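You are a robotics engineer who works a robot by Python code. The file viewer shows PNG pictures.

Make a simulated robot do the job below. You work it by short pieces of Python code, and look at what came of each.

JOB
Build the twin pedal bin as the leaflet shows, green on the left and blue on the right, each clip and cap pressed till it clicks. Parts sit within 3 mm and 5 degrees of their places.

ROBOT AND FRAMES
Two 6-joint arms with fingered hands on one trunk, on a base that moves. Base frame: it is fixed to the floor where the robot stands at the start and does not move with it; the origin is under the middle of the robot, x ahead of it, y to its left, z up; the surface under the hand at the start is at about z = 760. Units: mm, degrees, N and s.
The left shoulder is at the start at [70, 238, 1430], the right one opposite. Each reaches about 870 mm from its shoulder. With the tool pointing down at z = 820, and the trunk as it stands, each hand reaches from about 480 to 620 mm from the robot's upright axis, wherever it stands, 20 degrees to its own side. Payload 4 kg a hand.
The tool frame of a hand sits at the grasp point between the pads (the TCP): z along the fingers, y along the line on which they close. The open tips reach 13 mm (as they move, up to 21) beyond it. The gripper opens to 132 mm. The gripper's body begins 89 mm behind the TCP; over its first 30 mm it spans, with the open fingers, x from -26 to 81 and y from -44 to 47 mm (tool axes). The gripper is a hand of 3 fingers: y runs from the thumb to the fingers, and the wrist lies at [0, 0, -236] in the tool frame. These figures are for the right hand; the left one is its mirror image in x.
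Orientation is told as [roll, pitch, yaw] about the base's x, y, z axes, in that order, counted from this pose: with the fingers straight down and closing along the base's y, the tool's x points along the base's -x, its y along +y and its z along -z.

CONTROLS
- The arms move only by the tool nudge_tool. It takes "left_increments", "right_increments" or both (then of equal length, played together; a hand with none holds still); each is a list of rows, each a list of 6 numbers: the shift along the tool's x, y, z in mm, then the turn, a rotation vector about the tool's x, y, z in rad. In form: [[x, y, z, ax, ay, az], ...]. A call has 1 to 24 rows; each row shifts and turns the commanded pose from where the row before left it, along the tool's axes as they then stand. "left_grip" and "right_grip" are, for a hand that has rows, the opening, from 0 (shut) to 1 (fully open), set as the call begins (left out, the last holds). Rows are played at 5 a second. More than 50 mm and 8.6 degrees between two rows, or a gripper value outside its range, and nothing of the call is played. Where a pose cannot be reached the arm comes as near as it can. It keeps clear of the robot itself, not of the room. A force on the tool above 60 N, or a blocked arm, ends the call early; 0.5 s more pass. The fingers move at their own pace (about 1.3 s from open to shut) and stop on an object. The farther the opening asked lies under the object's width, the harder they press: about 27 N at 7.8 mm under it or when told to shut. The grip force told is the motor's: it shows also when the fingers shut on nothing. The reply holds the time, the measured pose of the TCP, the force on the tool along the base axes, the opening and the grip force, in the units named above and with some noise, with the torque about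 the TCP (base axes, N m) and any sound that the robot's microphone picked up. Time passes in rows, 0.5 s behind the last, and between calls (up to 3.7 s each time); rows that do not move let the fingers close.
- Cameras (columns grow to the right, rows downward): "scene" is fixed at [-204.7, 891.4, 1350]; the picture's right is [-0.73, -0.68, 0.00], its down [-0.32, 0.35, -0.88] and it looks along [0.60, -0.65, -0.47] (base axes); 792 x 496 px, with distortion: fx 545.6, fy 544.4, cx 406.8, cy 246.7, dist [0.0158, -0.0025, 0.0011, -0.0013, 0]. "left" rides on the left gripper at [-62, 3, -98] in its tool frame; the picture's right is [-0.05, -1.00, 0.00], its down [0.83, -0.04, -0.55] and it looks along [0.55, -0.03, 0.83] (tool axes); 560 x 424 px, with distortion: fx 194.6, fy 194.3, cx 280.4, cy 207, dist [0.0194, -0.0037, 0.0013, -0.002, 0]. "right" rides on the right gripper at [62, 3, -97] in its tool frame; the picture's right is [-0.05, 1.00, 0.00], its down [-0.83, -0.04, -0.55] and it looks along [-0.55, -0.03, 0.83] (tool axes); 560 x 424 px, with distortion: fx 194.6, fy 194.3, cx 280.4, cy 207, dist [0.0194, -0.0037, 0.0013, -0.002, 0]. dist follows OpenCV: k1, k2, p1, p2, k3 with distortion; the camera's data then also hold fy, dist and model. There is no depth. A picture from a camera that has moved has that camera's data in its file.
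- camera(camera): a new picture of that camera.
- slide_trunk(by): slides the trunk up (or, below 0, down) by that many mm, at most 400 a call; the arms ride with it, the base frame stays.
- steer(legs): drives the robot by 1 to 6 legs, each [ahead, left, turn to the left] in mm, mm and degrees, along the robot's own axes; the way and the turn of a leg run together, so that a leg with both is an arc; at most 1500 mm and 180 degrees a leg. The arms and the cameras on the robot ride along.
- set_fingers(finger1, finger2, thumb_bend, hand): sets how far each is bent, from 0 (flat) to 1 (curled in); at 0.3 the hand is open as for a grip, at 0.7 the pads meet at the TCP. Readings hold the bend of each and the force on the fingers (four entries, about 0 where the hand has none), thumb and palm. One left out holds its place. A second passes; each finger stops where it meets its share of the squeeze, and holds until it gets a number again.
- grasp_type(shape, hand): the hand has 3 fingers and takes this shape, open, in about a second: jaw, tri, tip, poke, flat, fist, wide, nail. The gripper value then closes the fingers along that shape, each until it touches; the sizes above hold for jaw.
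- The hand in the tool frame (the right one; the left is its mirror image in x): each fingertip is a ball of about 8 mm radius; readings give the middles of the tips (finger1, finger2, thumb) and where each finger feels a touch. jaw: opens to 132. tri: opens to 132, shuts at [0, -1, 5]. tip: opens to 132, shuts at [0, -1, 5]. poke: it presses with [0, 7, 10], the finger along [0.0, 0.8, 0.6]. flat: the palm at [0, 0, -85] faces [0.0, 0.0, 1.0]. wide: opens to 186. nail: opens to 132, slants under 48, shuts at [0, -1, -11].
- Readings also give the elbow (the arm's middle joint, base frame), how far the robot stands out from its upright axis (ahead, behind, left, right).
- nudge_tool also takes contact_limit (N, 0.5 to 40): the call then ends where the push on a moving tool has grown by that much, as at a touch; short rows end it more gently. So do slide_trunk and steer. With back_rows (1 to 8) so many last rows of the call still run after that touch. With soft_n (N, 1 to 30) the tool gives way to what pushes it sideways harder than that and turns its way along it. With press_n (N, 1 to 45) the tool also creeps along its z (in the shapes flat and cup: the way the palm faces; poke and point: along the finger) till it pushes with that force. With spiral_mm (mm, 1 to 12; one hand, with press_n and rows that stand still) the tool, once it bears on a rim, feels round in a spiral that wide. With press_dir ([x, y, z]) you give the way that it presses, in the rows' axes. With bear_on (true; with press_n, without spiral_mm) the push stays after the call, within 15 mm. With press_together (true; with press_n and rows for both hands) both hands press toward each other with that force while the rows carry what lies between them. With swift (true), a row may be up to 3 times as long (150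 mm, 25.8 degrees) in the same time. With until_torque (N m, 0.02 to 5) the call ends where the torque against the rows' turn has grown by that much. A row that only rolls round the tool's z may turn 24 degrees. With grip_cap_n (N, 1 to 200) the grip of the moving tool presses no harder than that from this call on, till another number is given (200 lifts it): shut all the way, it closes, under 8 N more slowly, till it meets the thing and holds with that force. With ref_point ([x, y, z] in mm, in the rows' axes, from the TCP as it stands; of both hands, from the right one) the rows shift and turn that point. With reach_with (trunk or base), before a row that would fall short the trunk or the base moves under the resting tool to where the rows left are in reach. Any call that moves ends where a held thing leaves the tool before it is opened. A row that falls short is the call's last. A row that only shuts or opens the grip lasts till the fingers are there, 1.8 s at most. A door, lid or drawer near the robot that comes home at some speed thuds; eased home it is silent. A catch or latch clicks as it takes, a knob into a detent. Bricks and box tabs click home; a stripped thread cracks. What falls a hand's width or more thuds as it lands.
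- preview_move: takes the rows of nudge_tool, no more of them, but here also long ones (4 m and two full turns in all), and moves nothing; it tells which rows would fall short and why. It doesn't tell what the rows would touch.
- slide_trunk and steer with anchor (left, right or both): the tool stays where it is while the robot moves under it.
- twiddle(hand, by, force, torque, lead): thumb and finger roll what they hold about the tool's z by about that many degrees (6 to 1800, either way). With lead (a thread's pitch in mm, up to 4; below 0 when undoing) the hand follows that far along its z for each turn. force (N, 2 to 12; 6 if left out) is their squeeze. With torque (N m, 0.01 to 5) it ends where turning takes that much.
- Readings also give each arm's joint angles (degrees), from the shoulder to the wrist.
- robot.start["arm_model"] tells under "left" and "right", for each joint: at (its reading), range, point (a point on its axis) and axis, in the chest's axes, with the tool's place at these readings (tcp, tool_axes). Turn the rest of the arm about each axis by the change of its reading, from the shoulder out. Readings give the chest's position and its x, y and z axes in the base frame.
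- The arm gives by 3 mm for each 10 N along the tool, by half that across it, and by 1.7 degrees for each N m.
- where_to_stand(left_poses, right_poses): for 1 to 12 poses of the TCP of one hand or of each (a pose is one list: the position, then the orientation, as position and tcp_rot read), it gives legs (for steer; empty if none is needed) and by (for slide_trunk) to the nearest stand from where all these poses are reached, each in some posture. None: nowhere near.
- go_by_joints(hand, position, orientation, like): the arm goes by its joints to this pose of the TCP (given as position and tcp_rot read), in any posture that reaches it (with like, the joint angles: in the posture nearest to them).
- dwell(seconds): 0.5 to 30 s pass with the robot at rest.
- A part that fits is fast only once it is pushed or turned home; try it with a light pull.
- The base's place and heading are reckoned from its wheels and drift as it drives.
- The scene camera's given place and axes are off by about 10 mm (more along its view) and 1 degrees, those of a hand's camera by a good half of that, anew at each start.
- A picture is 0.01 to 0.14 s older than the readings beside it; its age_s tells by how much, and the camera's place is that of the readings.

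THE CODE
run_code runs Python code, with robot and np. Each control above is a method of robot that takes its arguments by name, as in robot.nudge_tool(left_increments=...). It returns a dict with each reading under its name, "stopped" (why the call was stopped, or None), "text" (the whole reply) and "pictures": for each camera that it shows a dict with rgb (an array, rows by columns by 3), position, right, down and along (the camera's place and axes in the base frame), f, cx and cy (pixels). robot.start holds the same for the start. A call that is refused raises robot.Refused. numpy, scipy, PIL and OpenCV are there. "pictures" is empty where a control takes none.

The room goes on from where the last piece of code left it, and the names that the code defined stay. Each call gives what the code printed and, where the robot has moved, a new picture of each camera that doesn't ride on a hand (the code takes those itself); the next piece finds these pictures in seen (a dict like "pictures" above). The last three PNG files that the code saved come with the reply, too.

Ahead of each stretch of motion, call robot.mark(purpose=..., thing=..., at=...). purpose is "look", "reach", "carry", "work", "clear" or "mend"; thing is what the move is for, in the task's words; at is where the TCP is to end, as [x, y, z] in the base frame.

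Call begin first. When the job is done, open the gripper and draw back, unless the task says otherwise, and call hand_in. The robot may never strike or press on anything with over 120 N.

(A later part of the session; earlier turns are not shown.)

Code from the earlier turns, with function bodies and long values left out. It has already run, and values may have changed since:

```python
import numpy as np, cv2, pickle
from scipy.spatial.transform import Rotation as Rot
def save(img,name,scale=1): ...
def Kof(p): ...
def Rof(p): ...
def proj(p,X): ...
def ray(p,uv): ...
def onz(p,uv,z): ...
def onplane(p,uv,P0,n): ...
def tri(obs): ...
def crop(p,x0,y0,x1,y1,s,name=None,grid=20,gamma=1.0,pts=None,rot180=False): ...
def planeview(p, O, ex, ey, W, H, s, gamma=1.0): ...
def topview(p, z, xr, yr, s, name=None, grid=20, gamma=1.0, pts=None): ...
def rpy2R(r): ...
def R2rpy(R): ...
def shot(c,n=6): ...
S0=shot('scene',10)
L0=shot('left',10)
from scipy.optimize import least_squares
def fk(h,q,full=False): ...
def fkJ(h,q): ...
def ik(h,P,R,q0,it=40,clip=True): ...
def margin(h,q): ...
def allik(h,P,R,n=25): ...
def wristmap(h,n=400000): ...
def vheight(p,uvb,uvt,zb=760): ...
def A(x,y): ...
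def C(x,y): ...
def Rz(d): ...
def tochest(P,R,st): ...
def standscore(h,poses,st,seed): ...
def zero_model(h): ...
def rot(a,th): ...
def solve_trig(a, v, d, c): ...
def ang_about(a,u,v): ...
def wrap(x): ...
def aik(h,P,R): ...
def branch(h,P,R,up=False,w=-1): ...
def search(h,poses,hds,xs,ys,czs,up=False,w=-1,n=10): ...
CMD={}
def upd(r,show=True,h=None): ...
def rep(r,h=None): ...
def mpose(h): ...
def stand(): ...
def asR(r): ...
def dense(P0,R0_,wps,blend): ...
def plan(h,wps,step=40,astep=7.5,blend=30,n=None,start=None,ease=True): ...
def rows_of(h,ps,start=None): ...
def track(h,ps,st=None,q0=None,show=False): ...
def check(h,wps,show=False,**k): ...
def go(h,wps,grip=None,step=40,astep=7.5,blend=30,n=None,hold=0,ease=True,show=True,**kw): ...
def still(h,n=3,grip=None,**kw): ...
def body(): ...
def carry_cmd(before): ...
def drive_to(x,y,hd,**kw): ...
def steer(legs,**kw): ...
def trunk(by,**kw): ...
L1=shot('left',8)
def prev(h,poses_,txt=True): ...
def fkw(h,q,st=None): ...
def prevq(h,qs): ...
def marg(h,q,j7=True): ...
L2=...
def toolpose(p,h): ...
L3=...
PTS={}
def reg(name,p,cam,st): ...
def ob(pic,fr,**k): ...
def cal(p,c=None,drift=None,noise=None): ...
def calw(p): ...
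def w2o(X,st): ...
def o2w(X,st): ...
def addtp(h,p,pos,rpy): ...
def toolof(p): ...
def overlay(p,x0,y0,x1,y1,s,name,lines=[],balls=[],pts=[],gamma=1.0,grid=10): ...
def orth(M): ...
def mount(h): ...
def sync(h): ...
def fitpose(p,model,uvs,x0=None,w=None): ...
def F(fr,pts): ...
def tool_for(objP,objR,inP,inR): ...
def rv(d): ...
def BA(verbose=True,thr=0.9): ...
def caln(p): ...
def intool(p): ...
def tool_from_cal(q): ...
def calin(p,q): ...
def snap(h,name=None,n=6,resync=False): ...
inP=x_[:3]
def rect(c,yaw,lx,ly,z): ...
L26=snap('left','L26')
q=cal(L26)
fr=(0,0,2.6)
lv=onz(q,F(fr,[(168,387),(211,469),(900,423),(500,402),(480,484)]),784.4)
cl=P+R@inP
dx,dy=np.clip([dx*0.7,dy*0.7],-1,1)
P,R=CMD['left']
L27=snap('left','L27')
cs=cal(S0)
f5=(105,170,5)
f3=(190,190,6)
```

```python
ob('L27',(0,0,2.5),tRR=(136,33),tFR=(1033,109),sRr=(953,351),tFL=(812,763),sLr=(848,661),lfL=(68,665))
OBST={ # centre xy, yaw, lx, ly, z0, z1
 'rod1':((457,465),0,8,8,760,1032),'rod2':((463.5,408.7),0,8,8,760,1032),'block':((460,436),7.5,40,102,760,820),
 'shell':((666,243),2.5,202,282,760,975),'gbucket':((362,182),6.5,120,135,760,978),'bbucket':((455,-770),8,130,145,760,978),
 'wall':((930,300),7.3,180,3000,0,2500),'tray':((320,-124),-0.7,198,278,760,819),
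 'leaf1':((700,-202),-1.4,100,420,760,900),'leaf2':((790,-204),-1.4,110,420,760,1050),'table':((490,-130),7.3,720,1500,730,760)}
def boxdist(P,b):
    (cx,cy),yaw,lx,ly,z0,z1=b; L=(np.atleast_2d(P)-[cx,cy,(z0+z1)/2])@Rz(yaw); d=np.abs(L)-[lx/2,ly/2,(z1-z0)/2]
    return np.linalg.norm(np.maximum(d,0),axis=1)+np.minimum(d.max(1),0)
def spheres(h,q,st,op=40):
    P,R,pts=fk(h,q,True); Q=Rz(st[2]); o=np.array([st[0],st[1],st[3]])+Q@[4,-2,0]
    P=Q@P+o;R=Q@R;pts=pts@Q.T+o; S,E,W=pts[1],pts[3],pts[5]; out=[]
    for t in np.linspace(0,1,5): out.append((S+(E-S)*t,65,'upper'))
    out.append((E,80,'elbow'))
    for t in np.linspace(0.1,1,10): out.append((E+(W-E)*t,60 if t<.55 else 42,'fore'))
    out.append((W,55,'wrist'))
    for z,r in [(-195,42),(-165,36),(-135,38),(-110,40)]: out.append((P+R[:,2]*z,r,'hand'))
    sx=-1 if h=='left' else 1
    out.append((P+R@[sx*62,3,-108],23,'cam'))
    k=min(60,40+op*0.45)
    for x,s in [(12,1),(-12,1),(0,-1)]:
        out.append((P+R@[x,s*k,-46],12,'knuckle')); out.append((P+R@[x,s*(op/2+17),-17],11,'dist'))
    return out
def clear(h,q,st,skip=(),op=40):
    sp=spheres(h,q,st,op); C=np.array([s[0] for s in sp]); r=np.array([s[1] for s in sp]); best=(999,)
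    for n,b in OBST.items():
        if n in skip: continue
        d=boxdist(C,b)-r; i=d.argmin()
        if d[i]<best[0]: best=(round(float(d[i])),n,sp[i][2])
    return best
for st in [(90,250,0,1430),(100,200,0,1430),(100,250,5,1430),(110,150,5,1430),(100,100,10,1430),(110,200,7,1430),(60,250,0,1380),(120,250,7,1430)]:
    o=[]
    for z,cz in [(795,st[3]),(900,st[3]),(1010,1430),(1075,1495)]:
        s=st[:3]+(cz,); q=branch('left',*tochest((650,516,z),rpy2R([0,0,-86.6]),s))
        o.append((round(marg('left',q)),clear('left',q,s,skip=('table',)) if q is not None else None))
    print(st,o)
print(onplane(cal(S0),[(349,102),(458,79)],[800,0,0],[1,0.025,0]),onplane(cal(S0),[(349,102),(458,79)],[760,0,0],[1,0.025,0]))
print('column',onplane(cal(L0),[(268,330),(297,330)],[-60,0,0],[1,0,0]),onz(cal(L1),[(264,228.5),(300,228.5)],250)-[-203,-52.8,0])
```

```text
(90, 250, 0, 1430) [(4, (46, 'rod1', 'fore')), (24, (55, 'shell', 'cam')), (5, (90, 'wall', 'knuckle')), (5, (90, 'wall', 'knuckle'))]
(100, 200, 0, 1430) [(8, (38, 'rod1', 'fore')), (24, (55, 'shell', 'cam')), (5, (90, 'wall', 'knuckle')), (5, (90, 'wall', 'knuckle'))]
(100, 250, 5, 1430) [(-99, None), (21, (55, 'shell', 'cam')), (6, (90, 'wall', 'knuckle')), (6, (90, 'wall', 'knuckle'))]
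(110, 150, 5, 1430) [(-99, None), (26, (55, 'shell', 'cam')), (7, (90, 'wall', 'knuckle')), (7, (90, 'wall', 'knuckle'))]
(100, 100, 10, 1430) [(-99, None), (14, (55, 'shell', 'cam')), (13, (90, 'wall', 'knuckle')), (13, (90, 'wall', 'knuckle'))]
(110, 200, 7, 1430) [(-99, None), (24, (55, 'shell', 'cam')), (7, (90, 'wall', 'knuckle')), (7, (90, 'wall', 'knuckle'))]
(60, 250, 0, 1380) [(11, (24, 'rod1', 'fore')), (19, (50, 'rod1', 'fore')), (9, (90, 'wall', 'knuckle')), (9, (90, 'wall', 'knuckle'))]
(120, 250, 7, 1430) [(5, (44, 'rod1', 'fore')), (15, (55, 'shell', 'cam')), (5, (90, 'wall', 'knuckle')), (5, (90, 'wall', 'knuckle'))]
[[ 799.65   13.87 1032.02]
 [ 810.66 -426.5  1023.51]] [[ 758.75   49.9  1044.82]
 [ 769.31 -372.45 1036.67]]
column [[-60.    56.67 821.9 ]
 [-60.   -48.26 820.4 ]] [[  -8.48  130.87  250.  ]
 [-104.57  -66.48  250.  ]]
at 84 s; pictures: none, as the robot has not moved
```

```python
def carried(P,R,st_to,st_from=None):
    # the pose now, which after driving to st_to becomes (P,R)
    a=st_from or stand(); Q=Rz(a[2]-st_to[2])
    return Q@(np.array(P,float)-[st_to[0],st_to[1],0])+[a[0],a[1],0],Q@asR(R)
def steer(legs,**kw):
    x0,y0,h0,z0=stand(); r=upd(robot.steer(legs=legs,**kw)); x1,y1,h1,z1=stand(); Q=Rz(h1-h0)
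    for h in CMD:
        P,R=CMD[h]; CMD[h]=(Q@(P-[x0,y0,0])+[x1,y1,0],Q@R)
        if r['stopped'] or kw: resync(h)
        print('  ',h,'meas-cmd',mpose(h)[0]-CMD[h][0],np.degrees(Rot.from_matrix(mpose(h)[1]@CMD[h][1].T).as_rotvec()))
    return r
def resync(h):
    p=dict(robot.camera(camera=h)['pictures'][h]); p['cam']=h; T=toolof(p); M=mpose(h); CMD[h]=((T[0]+M[0])/2,orth(T[1]+M[1]))
def trunk(by,**kw):
    r=upd(robot.slide_trunk(by=by,**kw))
    for h in CMD:
        if kw.get('anchor') in (h,'both'): continue
        CMD[h]=(CMD[h][0]+[0,0,by],CMD[h][1])
        if r['stopped']: resync(h)
        print('  ',h,'meas-cmd',mpose(h)[0]-CMD[h][0])
    return r
resync('left');resync('right')
S3t=(100,215,0)
P,R=carried((652,505,1020),(0,0,-86.6),S3t); print(P,R2rpy(R))
robot.mark(purpose='reach',thing='floor plate',at=[650,516,797])
W=[(P,R)]; ps=plan('left',W,step=46); print(len(ps),track('left',ps)); print(robot.preview_move(left_increments=rows_of('left',ps))['text'])
go('left',W,step=46,grip=40)
steer([drive_to(*S3t)])
ST=3
L28=snap('left','L28'); crop(L28,0,0,560,424,2.5,'a.png',grid=0,gamma=0.7)
R2=snap('right','R2'); crop(R2,0,0,560,424,2.5,'b.png',grid=0,gamma=0.7)
```

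```text
[ 422.08 -195.63 1020.  ] [   0.     0.  -115.1]
6 (np.float64(2.8), np.float64(5.8), array([  29.,    8.,    0.,   83.,    7., -112.,    2.]))
every row is in reach
left fingertips at the last pose, as now bent (base frame): [[436.0, -217.0, 1016.0], [446.0, -195.0, 1016.0], [401.0, -187.0, 1017.0]]
time: 86.1 | left_position: [421.7, -195.5, 1020.2] | left_tcp_rot: [0.0, 0.0, -115.2] | left_force: [0.1, -0.4, 0.2] | left_moment: [0.01, -0.02, 0.03] | left_gripper_width: 40.6 | left_grasp_force: 0.2 | left_finger forces: [0.1, 0.1, 0.0, 0.0, 0.0, 0.0] | left_fingertips: [[-12.2, 27.5, 5.1], [12.0, 28.3, 5.9], [0.5, -29.4, 4.4]] | left_joint angles: [28.1, 8.3, 0.0, 84.8, 8.0, -112.7, 2.5] | left joints allow a turn about the tool's z of: [170.0, -170.0] | robot x, y, heading: [-201.4, -187.1, -28.5] | chest position: [-198.7, -190.2, 1429.4]
   err [-0.38  0.13  0.2 ] [-0.   0.  -0.1]
time: 89.5 | left_position: [651.2, 498.8, 1020.3] | left_tcp_rot: [0.1, -0.1, -86.6] | left_force: [-0.6, 0.3, 0.5] | left_moment: [-0.04, -0.05, -0.03] | left_gripper_width: 40.6 | left_grasp_force: 0.1 | left_finger forces: [0.0, 0.1, 0.0, 0.0, 0.0, 0.0] | left_fingertips: [[-12.2, 27.5, 5.1], [12.0, 28.3, 5.9], [0.5, -29.4, 4.4]] | left_joint angles: [28.2, 8.2, 0.0, 84.6, 7.8, -112.5, 2.6] | right_position: [468.0, -154.1, 1014.7] | right_tcp_rot: [0.0, 0.1, -0.1] | right_force: [-0.6, -0.4, 1.4] | right_moment: [0.0, -0.01, -0.01] | right_gripper_width: 132.0 | right_grasp_force: 0.0 | right_finger forces: [0.1, 0.1, 0.0, 0.0, 0.0, 0.1] | right_fingertips: [[11.5, 74.5, 5.5], [-12.0, 74.8, 5.0], [-0.1, -75.0, 3.6]] | right_joint angles: [-54.3, 138.0, 0.0, 120.5, 84.2, -23.0, -30.0] | robot x, y, heading: [100.6, 207.1, 0.0] | chest position: [103.9, 207.9, 1428.7]
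   left meas-cmd [-1.4  1.7  0.3] [-0.09 -0.11  0.  ]
   right meas-cmd [-1.33  2.49 -0.12] [-0.2  -0.02 -0.05]
L28 tool [ 650.02  497.23 1020.3 ] [  0.08   0.01 -86.66] minus cmd [-2.58  0.13  0.3 ]
R2 tool [ 468.03 -153.61 1014.22] [ 0.02 -0.02 -0.14] minus cmd [-1.31  2.98 -0.6 ]
at 90 s; pictures: scene, a.png, b.png
```

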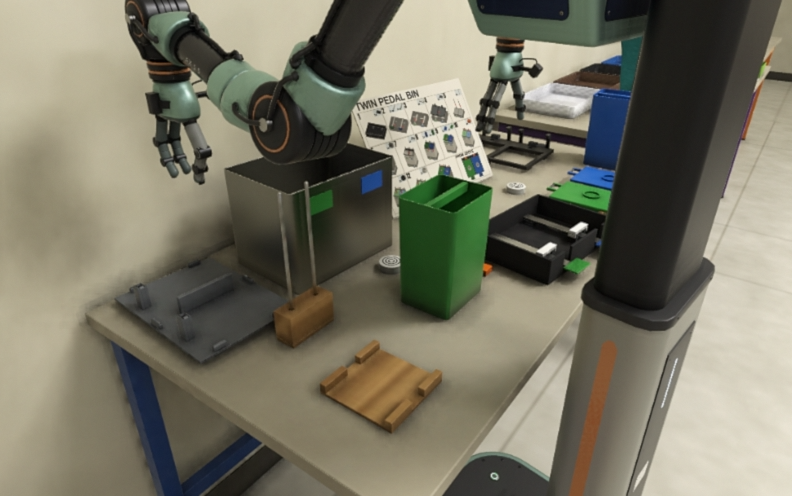

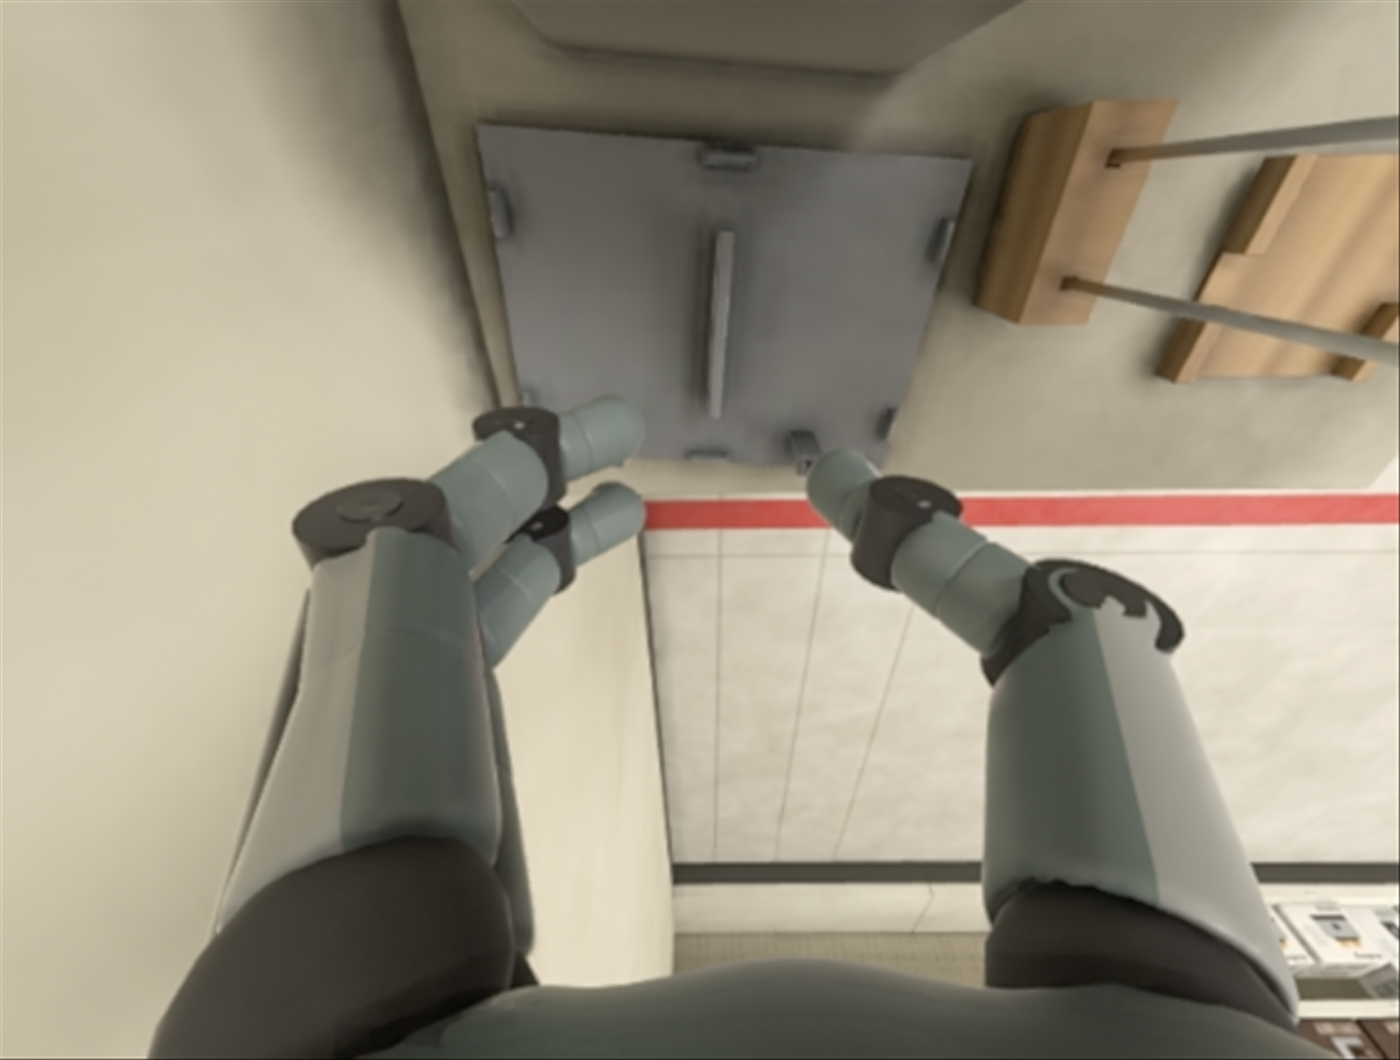

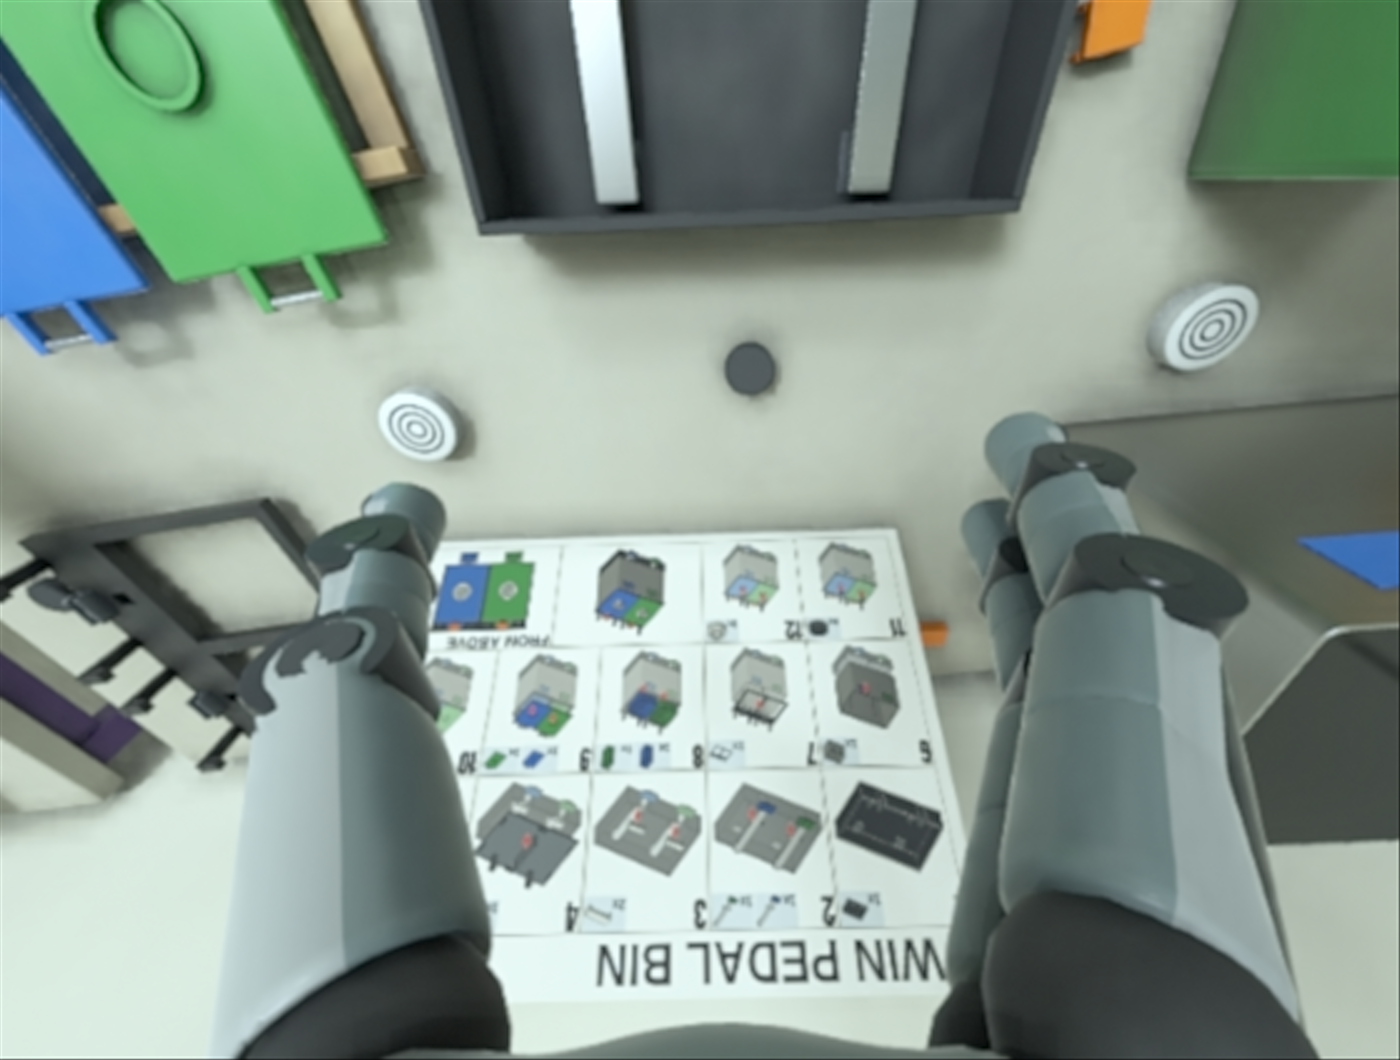

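```python
crop(R2,165,205,395,405,6,'a.png',grid=0,rot180=True)
crop(L28,180,30,480,200,5,'b.png',grid=10,gamma=0.7)
crop(R2,0,180,140,320,8,'c.png',grid=10,gamma=0.6)
```

```text
at 90 s; pictures: a.png, b.png, c.png
```

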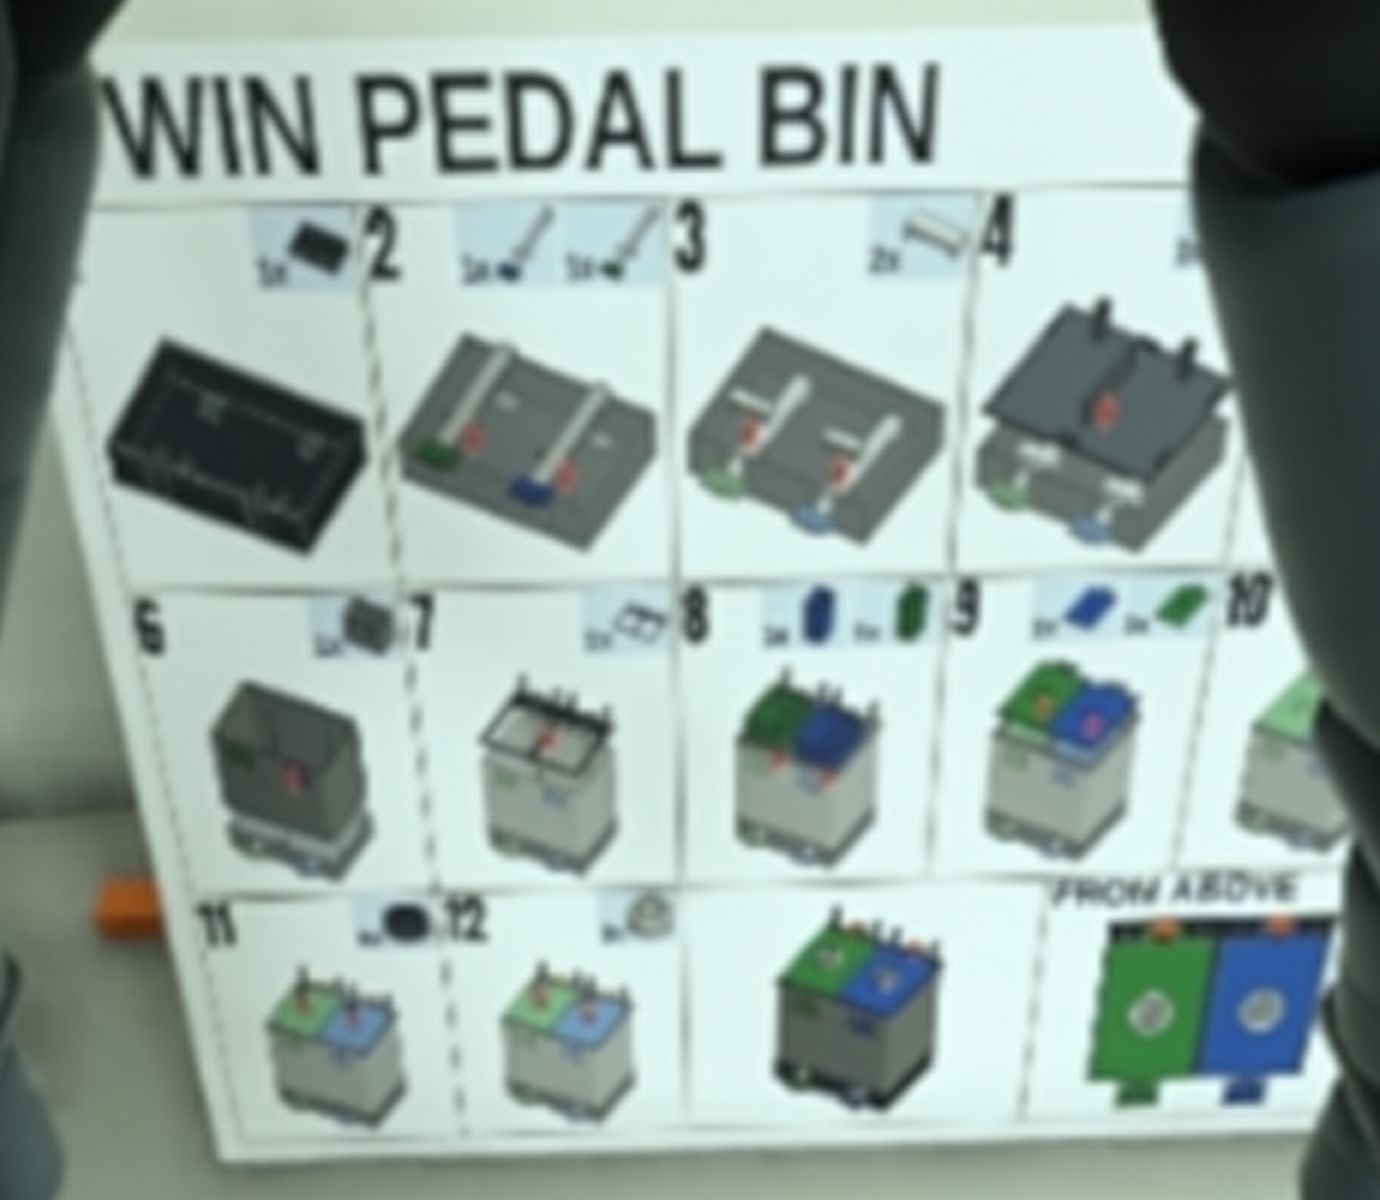

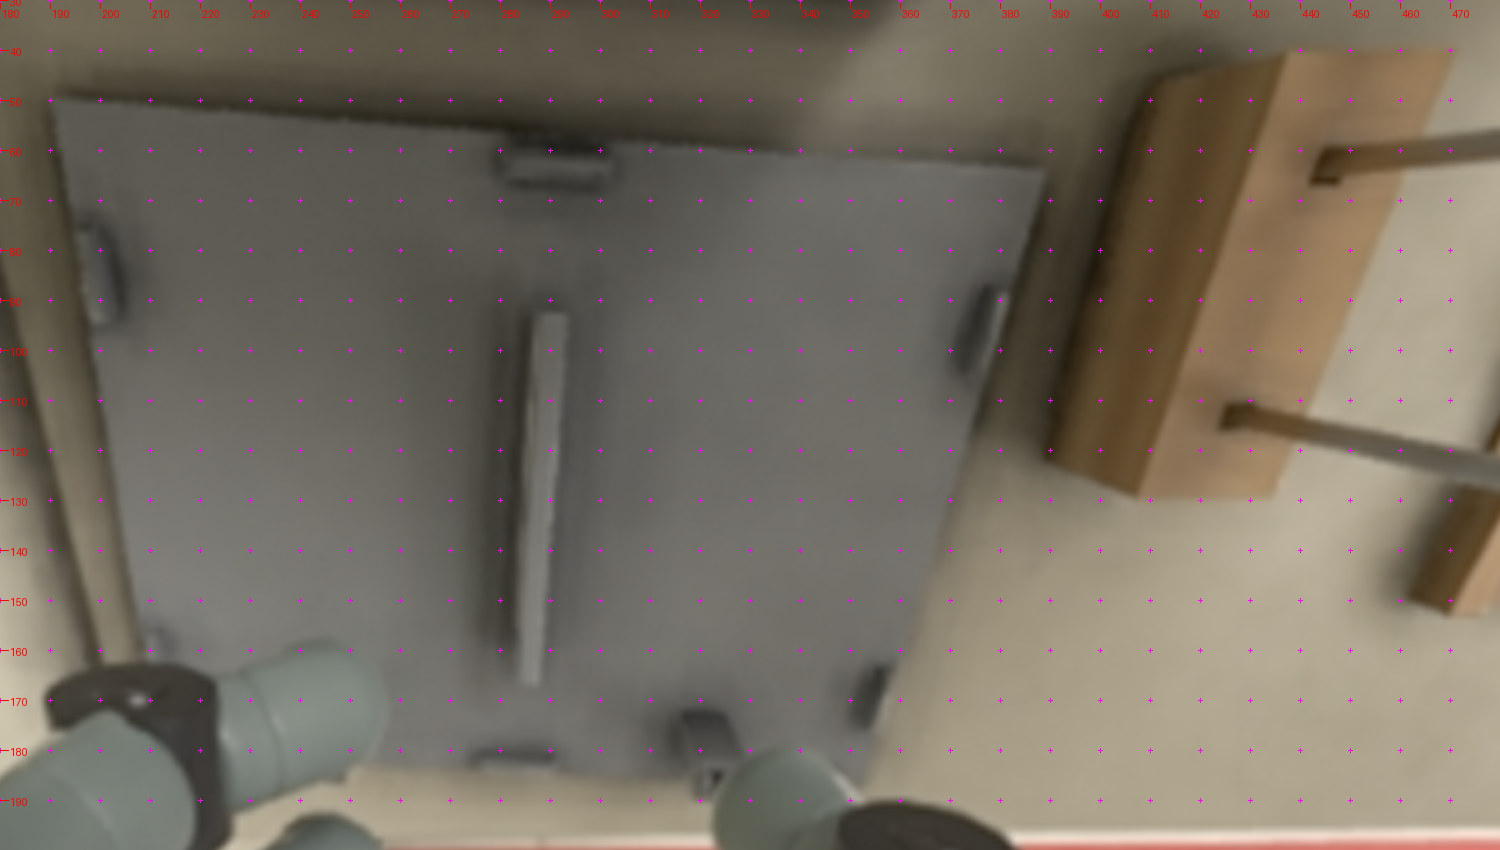

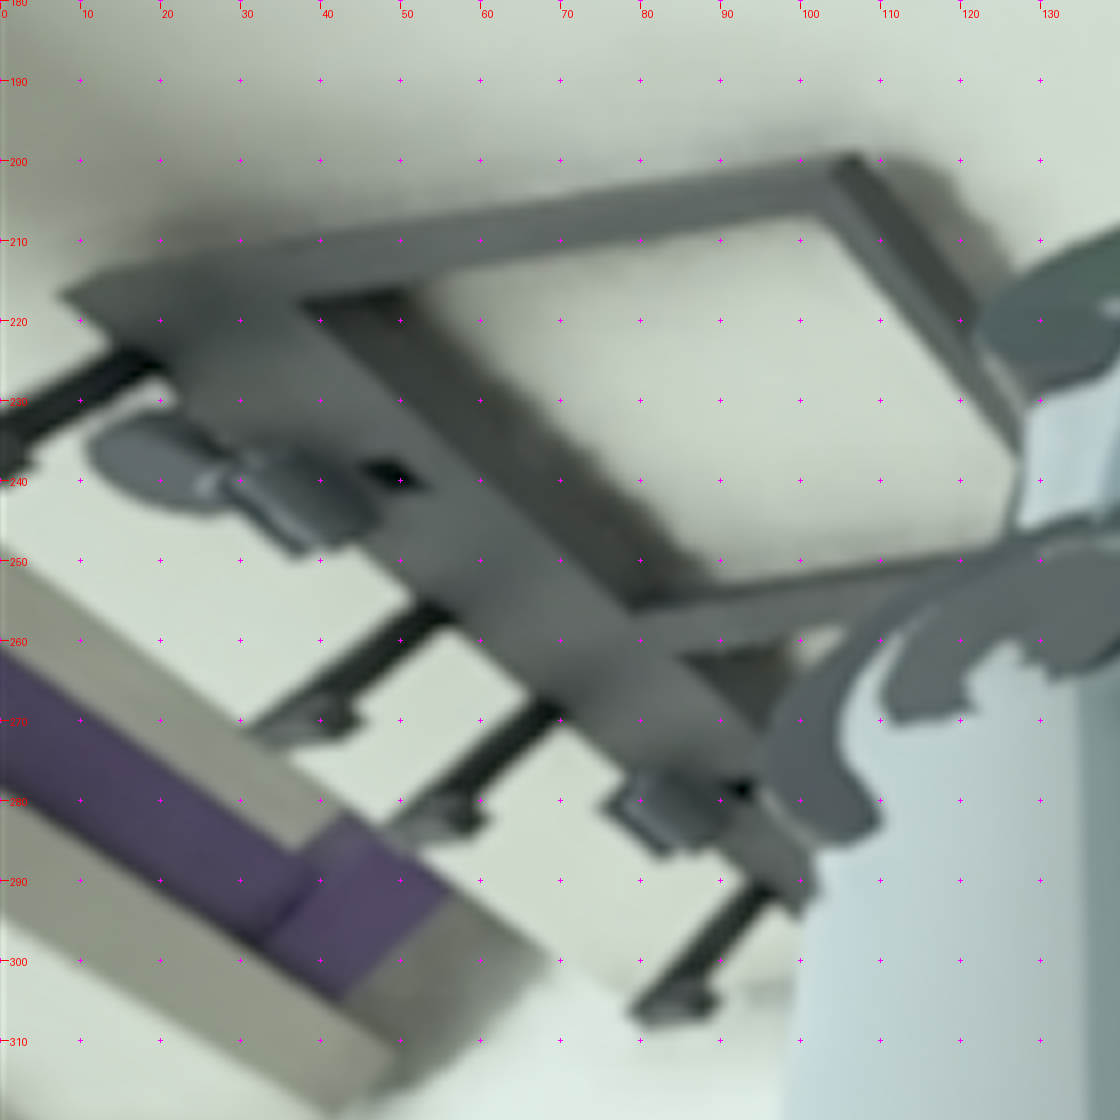

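```python
ob('L28',(180,30,5),plRR=(52,97),plFR=(1046,170),blRRt=(1286,52),blFRt=(1458,49),blRLt=(1140,497),blFLt=(1273,497),ribR=(551,313),ribL=(529,686),hole1=(1237,417),hole2=(1327,168))
ob('S0',(105,170,5),plRR=(515,437),ribR=(626,512),ribL=(364,634),hole1=(930,692),hole2=(1050,618))
ob('L3',(190,190,6),ribR=(371,1057),ribL=(712,1065),hole1=(446,782),hole2=(186,781))
ob('R2',(0,0,2.5),tRR=(480,234),tRL=(1019,211),disc=(750,370),capR=(416,429),capL=(1212,329),lfL=(896,529),gRL=(386,238),gRR=(176,282),bRL=(145,287))
ob('L1',(0,0,2),capL=(86,350)); ob('L11',(0,0,2.6),capL=(1397,757)); ob('L14',(0,0,2.5),capL=(1302,750)); ob('S0',(215,130,6),capL=(1052,783))
BA()
for n in ['plRR','plFR','ribR','ribL','hole1','hole2','capL','disc','capR']: print(n,w2o(PTS[n],3) if n in PTS else None)
q=caln(L28); fr=(180,30,5)
print(onz(q,F(fr,[(52,97),(1046,170),(450,772),(640,780),(212,770)]),771.5))
print(onz(q,F(fr,[(534,313),(568,314),(519,686),(540,686)]),806))
print(onz(cal(R2),[(19,238)],770))
```

```text
left [-5.62  5.1   1.22 -0.02 -0.1  -0.27] +- [0.35 0.38 0.54 0.06 0.07 0.08]
right [-0.91 -1.18 -2.02 -0.09  0.03 -0.03] +- [0.63 0.63 0.69 0.15 0.12 0.12]
scene [-9.01  7.7  13.78 -0.31 -0.58  0.46] +- [2.88 2.2  2.22 0.11 0.12 0.1 ]
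stand 1 [-0.19  0.04  0.25] +- [1.   0.94 0.11]
stand 2 [1.29 0.22 0.42] +- [1.02 0.95 0.12]
stand 3 [0.67 2.34 0.33] +- [1.22 1.07 0.12]
S0 rms 0.42 [ 0.  0. -0.  0. -0.  0.] [('tFL', 0.9), ('gFR', 0.9), ('gRR', 1.9), ('gaR', 1.0), ('blRRt', 1.3), ('bEL', 1.1), ('plRR', 1.1)]
L0 rms 0.32 [ 0.   -0.27 -0.04 -0.05 -0.09  0.03] []
R0 rms 0.19 [-0.06 -0.38  0.03  0.02  0.   -0.01] []
L1 rms 0.29 [ 0.61  0.82 -0.46  0.08 -0.02  0.  ] [('sLr', 0.9)]
L2 rms 0.16 [ 0.36 -0.89  1.55  0.03  0.06 -0.02] []
L3 rms 0.23 [ 0.38 -1.12 -0.17  0.01 -0.02 -0.1 ] []
L4 rms 0.12 [-0.65 -0.46 -0.22 -0.01  0.    0.07] []
L6 rms 0.22 [-0.08  0.34  1.24 -0.06  0.09  0.01] []
L9 rms 0.47 [ 0.46  1.68  0.53  0.06 -0.   -0.09] [('fLif', 1.3), ('fLof', 1.8)]
L11 rms 0.16 [-0.57 -1.03 -1.01 -0.01  0.    0.03] []
L14 rms 0.44 [ 0.76  0.26 -0.55 -0.1  -0.04 -0.01] [('fRif', 1.1), ('fLir', 1.3)]
L22 rms 0.84 [-0.18  1.02  0.47 -0.09 -0.09 -0.06] [('fRof', 1.3), ('fRor', 1.2), ('fRif', 1.4), ('fRir', 2.1), ('tRR', 1.5)]
L25 rms 0.30 [-1.14  0.26  0.21  0.04  0.01  0.05] []
L27 rms 0.26 [ 0.66 -0.04 -0.68  0.14  0.06 -0.  ] []
L28 rms 0.21 [-0.26  0.04 -0.08 -0.01 -0.    0.06] []
R2 rms 0.19 [-0.03 -0.14 -0.26 -0.05 -0.    0.  ] []
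plRR [787.83 423.87 773.  ]
plFR None
ribR [645.93 456.74 808.05]
ribL [638.44 564.26 808.58]
hole1 [452.98 460.91 819.82]
hole2 [460.04 405.49 819.39]
capL [496.28 177.98 777.6 ]
disc [ 507.53 -122.26  769.66]
capR [ 535.51 -365.43  778.79]
[[787.97 423.38 771.5 ]
 [507.4  408.72 771.5 ]
 [662.83 619.35 771.5 ]
 [586.77 614.73 771.5 ]
 [756.76 628.66 771.5 ]]
[[650.49 457.44 806.  ]
 [641.08 456.65 806.  ]
 [641.92 566.51 806.  ]
 [634.8  565.74 806.  ]]
[ 681.61 -762.88  770.  ]
at 90 s; pictures: none, as the robot has not moved
```

```python
resync('left')
W=[((642.3,517,880),(0,0,-86.8)),((642.3,517,826),None)]
ps=plan('left',W,step=40); print(len(ps),track('left',ps))
go('left',W,step=40,hold=1)
L29=snap('left','L29'); crop(L29,0,0,560,424,2.5,'a.png',grid=20,gamma=0.7)
```

```text
6 (np.float64(5.7), np.float64(9.3), array([ 27.,   8.,   0.,  50.,   7., -77.,  -2.]))
time: 91.4 | left_position: [645.3, 519.8, 825.3] | left_tcp_rot: [0.1, -0.1, -86.6] | left_force: [-0.8, 0.2, 0.1] | left_moment: [-0.01, 0.0, 0.0] | left_gripper_width: 40.5 | left_grasp_force: 0.0 | left_finger forces: [0.1, 0.0, 0.0, 0.1, 0.0, 0.0] | left_fingertips: [[-12.2, 27.5, 5.1], [12.0, 28.3, 5.9], [0.5, -29.4, 4.4]] | left_joint angles: [26.9, 8.0, 0.0, 50.6, 7.3, -77.6, -1.8] | left joints allow a turn about the tool's z of: [170.0, -170.0] | robot x, y, heading: [100.7, 207.2, 0.0] | chest position: [103.3, 206.1, 1427.7]
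   err [ 3.   2.8 -0.7] [-0.09 -0.11  0.2 ]
L29 tool [642.91 519.13 826.66] [  0.07   0.06 -86.76] minus cmd [0.61 2.13 0.66]
at 91 s; pictures: scene, a.png
```

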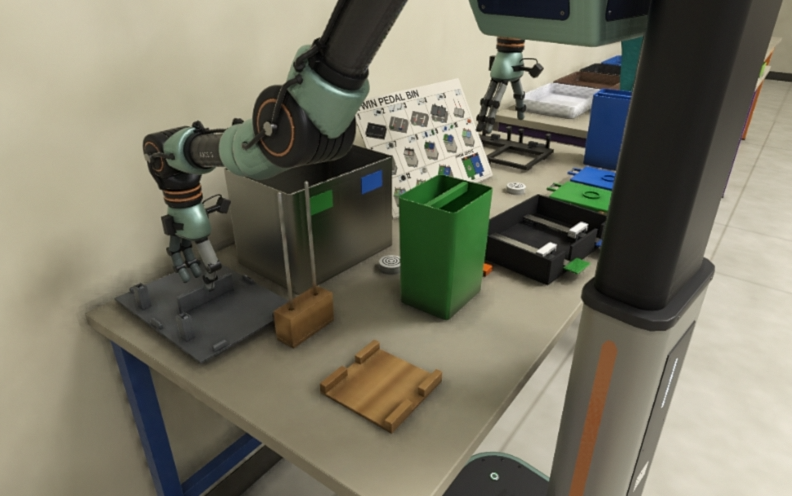

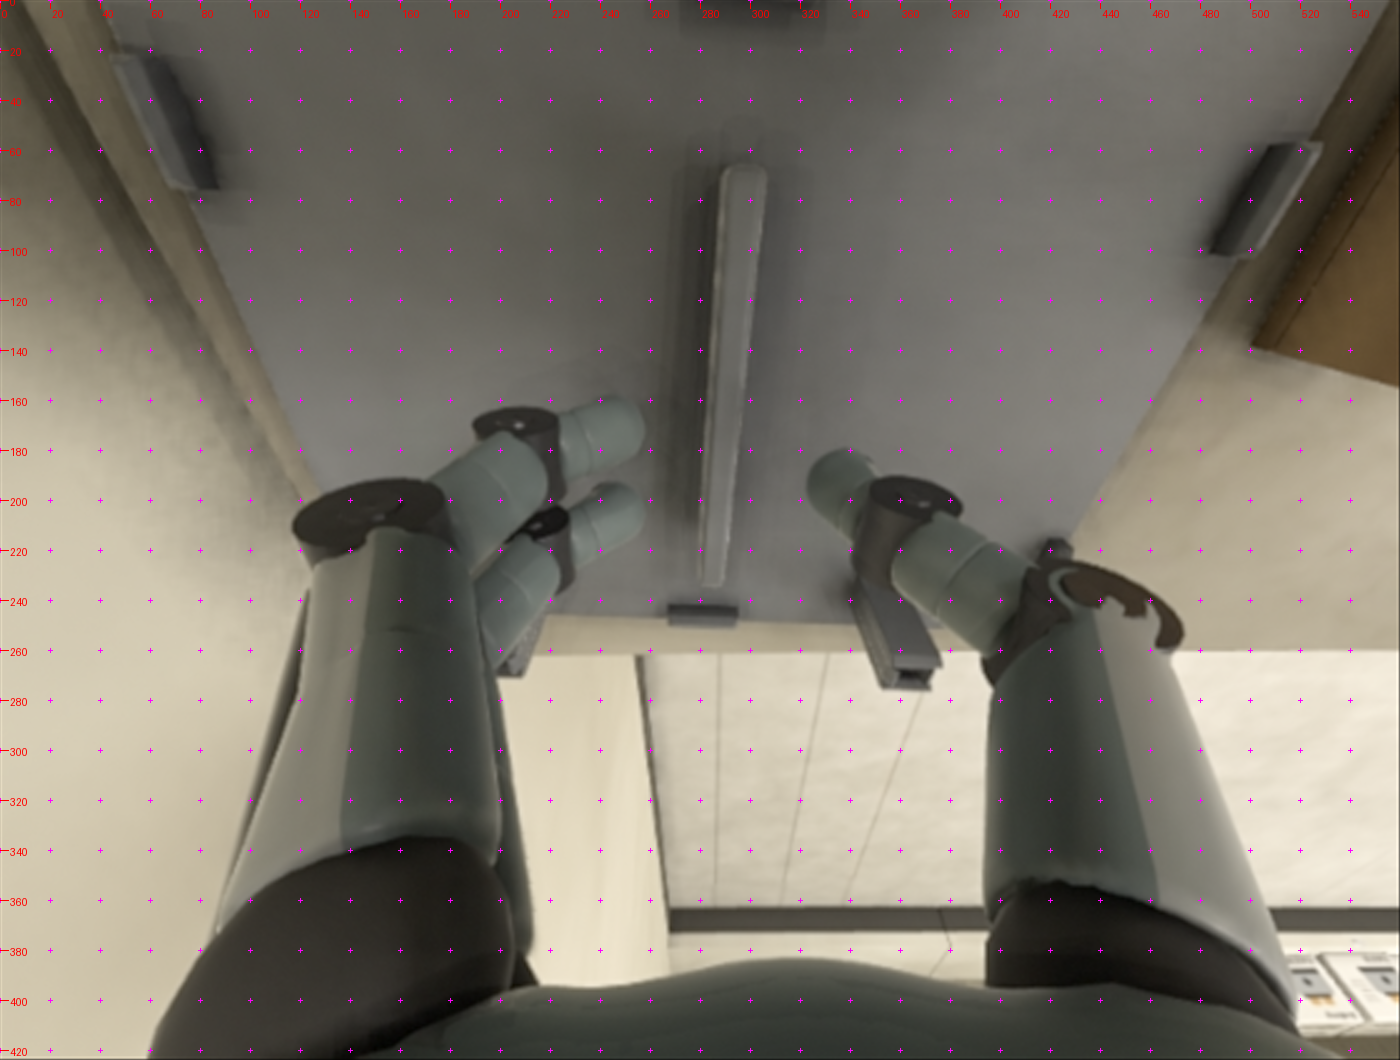

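```python
from scipy.ndimage import map_coordinates, gaussian_filter
def findedges(p,seg,w=3,step=3,mask=None,sign=0,gam=0.7):
    A,B=np.array(seg[0],float),np.array(seg[1],float)
    ts=np.linspace(0,1,200); X=A+(B-A)*ts[:,None]; Xc=(X-p['position'])@Rof(p).T
    ok=(Xc[:,2]>5)&(np.hypot(Xc[:,0],Xc[:,1])<2.0*Xc[:,2]); uv=proj(p,X); H,W=p['rgb'].shape[:2]
    ok&=(uv[:,0]>w+1)&(uv[:,0]<W-w-2)&(uv[:,1]>w+1)&(uv[:,1]<H-w-2)
    if ok.sum()<3: return []
    img=255*(np.clip(p['rgb'],0,255)/255)**gam; out=[]; last=None; o=np.arange(-w-1,w+1.01,0.25)
    for i in np.where(ok)[0]:
        if i==0 or i==199: continue
        if last is not None and np.linalg.norm(uv[i]-last)<step: continue
        last=uv[i]
        if mask is not None and mask[int(round(uv[i,1])),int(round(uv[i,0]))]: continue
        t=uv[i+1]-uv[i-1]; t/=np.linalg.norm(t); n=np.array([-t[1],t[0]])
        Q=uv[i]+o[:,None,None]*n+np.arange(-1.5,1.6,1)[None,:,None]*t
        pr=np.stack([map_coordinates(img[...,c],[Q[...,1],Q[...,0]],order=1).mean(1) for c in range(3)],1)
        g=pr[4:]-pr[:-4]; m=np.linalg.norm(g,axis=1)
        if sign: m=m*(np.sign(g.sum(1))==sign)
        k=m.argmax()
        if k==0 or k==len(m)-1 or m[k]<4: continue
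        sel=np.arange(max(0,k-4),min(len(m),k+5)); wt=np.maximum(m[sel]-0.6*m[k],0); d=(o[2:-2][sel]*wt).sum()/wt.sum()
        out.append((ts[i],uv[i]+d*n,n,m[k]))
    return out
def edgefit(views,x0,prior=None,ws=(5,3,2),name=None,box=None,s=2.5,gamma=0.7,step=3):
    # views: list of (pic, segfun(x)->list of (A,B[,sign]), mask)
    x=np.array(x0,float)
    for w in ws:
        D=[]
        for vi,(p,sf,mask) in enumerate(views):
            for si,sg in enumerate(sf(x)):
                E=findedges(p,sg,w,step,mask,sg[2] if len(sg)>2 else 0)
                if E: D.append((vi,si,np.array([e[0] for e in E]),np.array([e[1] for e in E]),np.array([e[2] for e in E])))
        def f(z,det=False):
            S=[sf(z) for p,sf,m in views]; out=[]
            for vi,si,t,uv,n in D:
                A,B=np.array(S[vi][si][0],float),np.array(S[vi][si][1],float)
                out.append(((proj(views[vi][0],A+(B-A)*t[:,None])-uv)*n).sum(1))
            if det: return out
            if prior is not None: out.append((z-np.array(x0))/np.array(prior))
            return np.concatenate(out)
        sol=least_squares(f,x,loss='cauchy',f_scale=0.6); x=sol.x
    print('fit',x,[(D[i][0],D[i][1],len(e),round(float(np.median(e)),1),round(float(np.median(abs(e))),1)) for i,e in enumerate(f(x,True))])
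    if name:
        for vi,(p,sf,mask) in enumerate(views[:len(name)]):
            b=box[vi] if box else (0,0,p['rgb'].shape[1],p['rgb'].shape[0]); sc=s[vi] if np.ndim(s) else s
            overlay(p,*b,sc,name[vi],lines=[sg[:2] for sg in sf(x)],gamma=gamma,grid=20)
    return x
def handmask(p,op=None):
    # fingers and palm, drawn from a simple model in the tool frame
    T=intool(p); H,W=p['rgb'].shape[:2]; M=np.zeros((H,W),np.uint8); M[378:]=1
    for t in p['tips']:
        s=np.sign(t[1]); y=abs(t[1]); x=t[0]; th=abs(x)<5
        k=min(59 if th else 55,(27 if th else 24)+y*1.0); dj=np.interp(y,[8,40,75],[24,46,66])
        ch=[(np.array(t),10),(np.array([x,s*dj,-18]),13),(np.array([x,s*k,-46]),15),(np.array([x,s*33,-88]),15)]
        for (a,ra),(b,rb) in zip(ch[:-1],ch[1:]):
            for f in np.linspace(0,1,12):
                C=a+(b-a)*f; r=ra+(rb-ra)*f; v=C-T['position']; d=np.linalg.norm(v); v/=d
                e1=np.cross(v,[0.3,0.5,0.8]);e1/=np.linalg.norm(e1);e2=np.cross(v,e1);th_=np.linspace(0,2*np.pi,16)[:,None]
                X=C+r*(np.cos(th_)*e1+np.sin(th_)*e2)
                if ((X-T['position'])@T['along']).min()<8: continue
                cv2.fillConvexPoly(M,np.clip(proj(T,X),-500,1200).astype(np.int32),1)
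    return M>0
def T6(x): return lambda P: Rot.from_rotvec(np.radians(x[3:6])).apply(np.array(P,float))+x[:3]
def boxsegs(T,lx,ly,z=0,which=(0,1,2,3),c=(0,0),inset=0):
    C=[(c[0]-lx/2,c[1]-ly/2,z),(c[0]+lx/2,c[1]-ly/2,z),(c[0]+lx/2,c[1]+ly/2,z),(c[0]-lx/2,c[1]+ly/2,z)]
    out=[]
    for i in which:
        a,b=np.array(C[i]),np.array(C[(i+1)%4]); d=(b-a)/np.linalg.norm(b-a); out.append((T(a+d*inset),T(b-d*inset)))
    return out
# plate frame: x to the rear (tubes), y to the left, z up, origin top centre
def plsegs(x):
    T=T6(np.r_[x[:3],0,0,x[3]])
    return boxsegs(T,x[4],x[5])+boxsegs(T,x[7],8.4,x[8],c=(x[6],0),which=(0,2),inset=4)+boxsegs(T,x[7],8.4,x[8],c=(x[6],0),which=(1,3),inset=1)
xp=edgefit([(caln(L28),plsegs,handmask(L28)),(cal(L29),plsegs,handmask(L29)),(cal(S0),lambda x:[(o2w(a,3),o2w(b,3)) for a,b in plsegs(x)[1:3]],None)],[642.3,516.4,772,93.2,201,281,-5,108,35],prior=[5,5,2,2,5,5,5,5,3],name=['a.png','b.png'],box=[(170,30,420,210),(0,0,560,300)],s=[5,2.5])
save(L29['rgb']*(1-0.5*handmask(L29))[...,None],'c.png',1.5)
```

```text
fit [642.71 516.29 773.94  92.98 200.26 279.32  -3.89 109.6   34.09] [(0, 0, 33, 0.2, 0.2), (0, 1, 17, -0.2, 0.6), (0, 2, 34, -0.1, 0.2), (0, 3, 53, -0.0, 0.1), (0, 4, 22, -0.5, 0.7), (0, 5, 22, -0.3, 0.3), (0, 6, 1, 1.4, 1.4), (0, 7, 2, -0.9, 0.9), (1, 0, 41, 0.1, 0.1), (1, 1, 25, -0.2, 0.2), (1, 2, 47, 0.0, 0.2), (1, 4, 45, -1.4, 1.4), (1, 5, 46, -0.0, 0.1), (1, 6, 3, -0.1, 0.1), (1, 7, 5, 0.2, 1.3), (2, 0, 32, 0.2, 0.3), (2, 1, 27, -1.0, 1.0)]
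at 91 s; pictures: a.png, b.png, c.png
```

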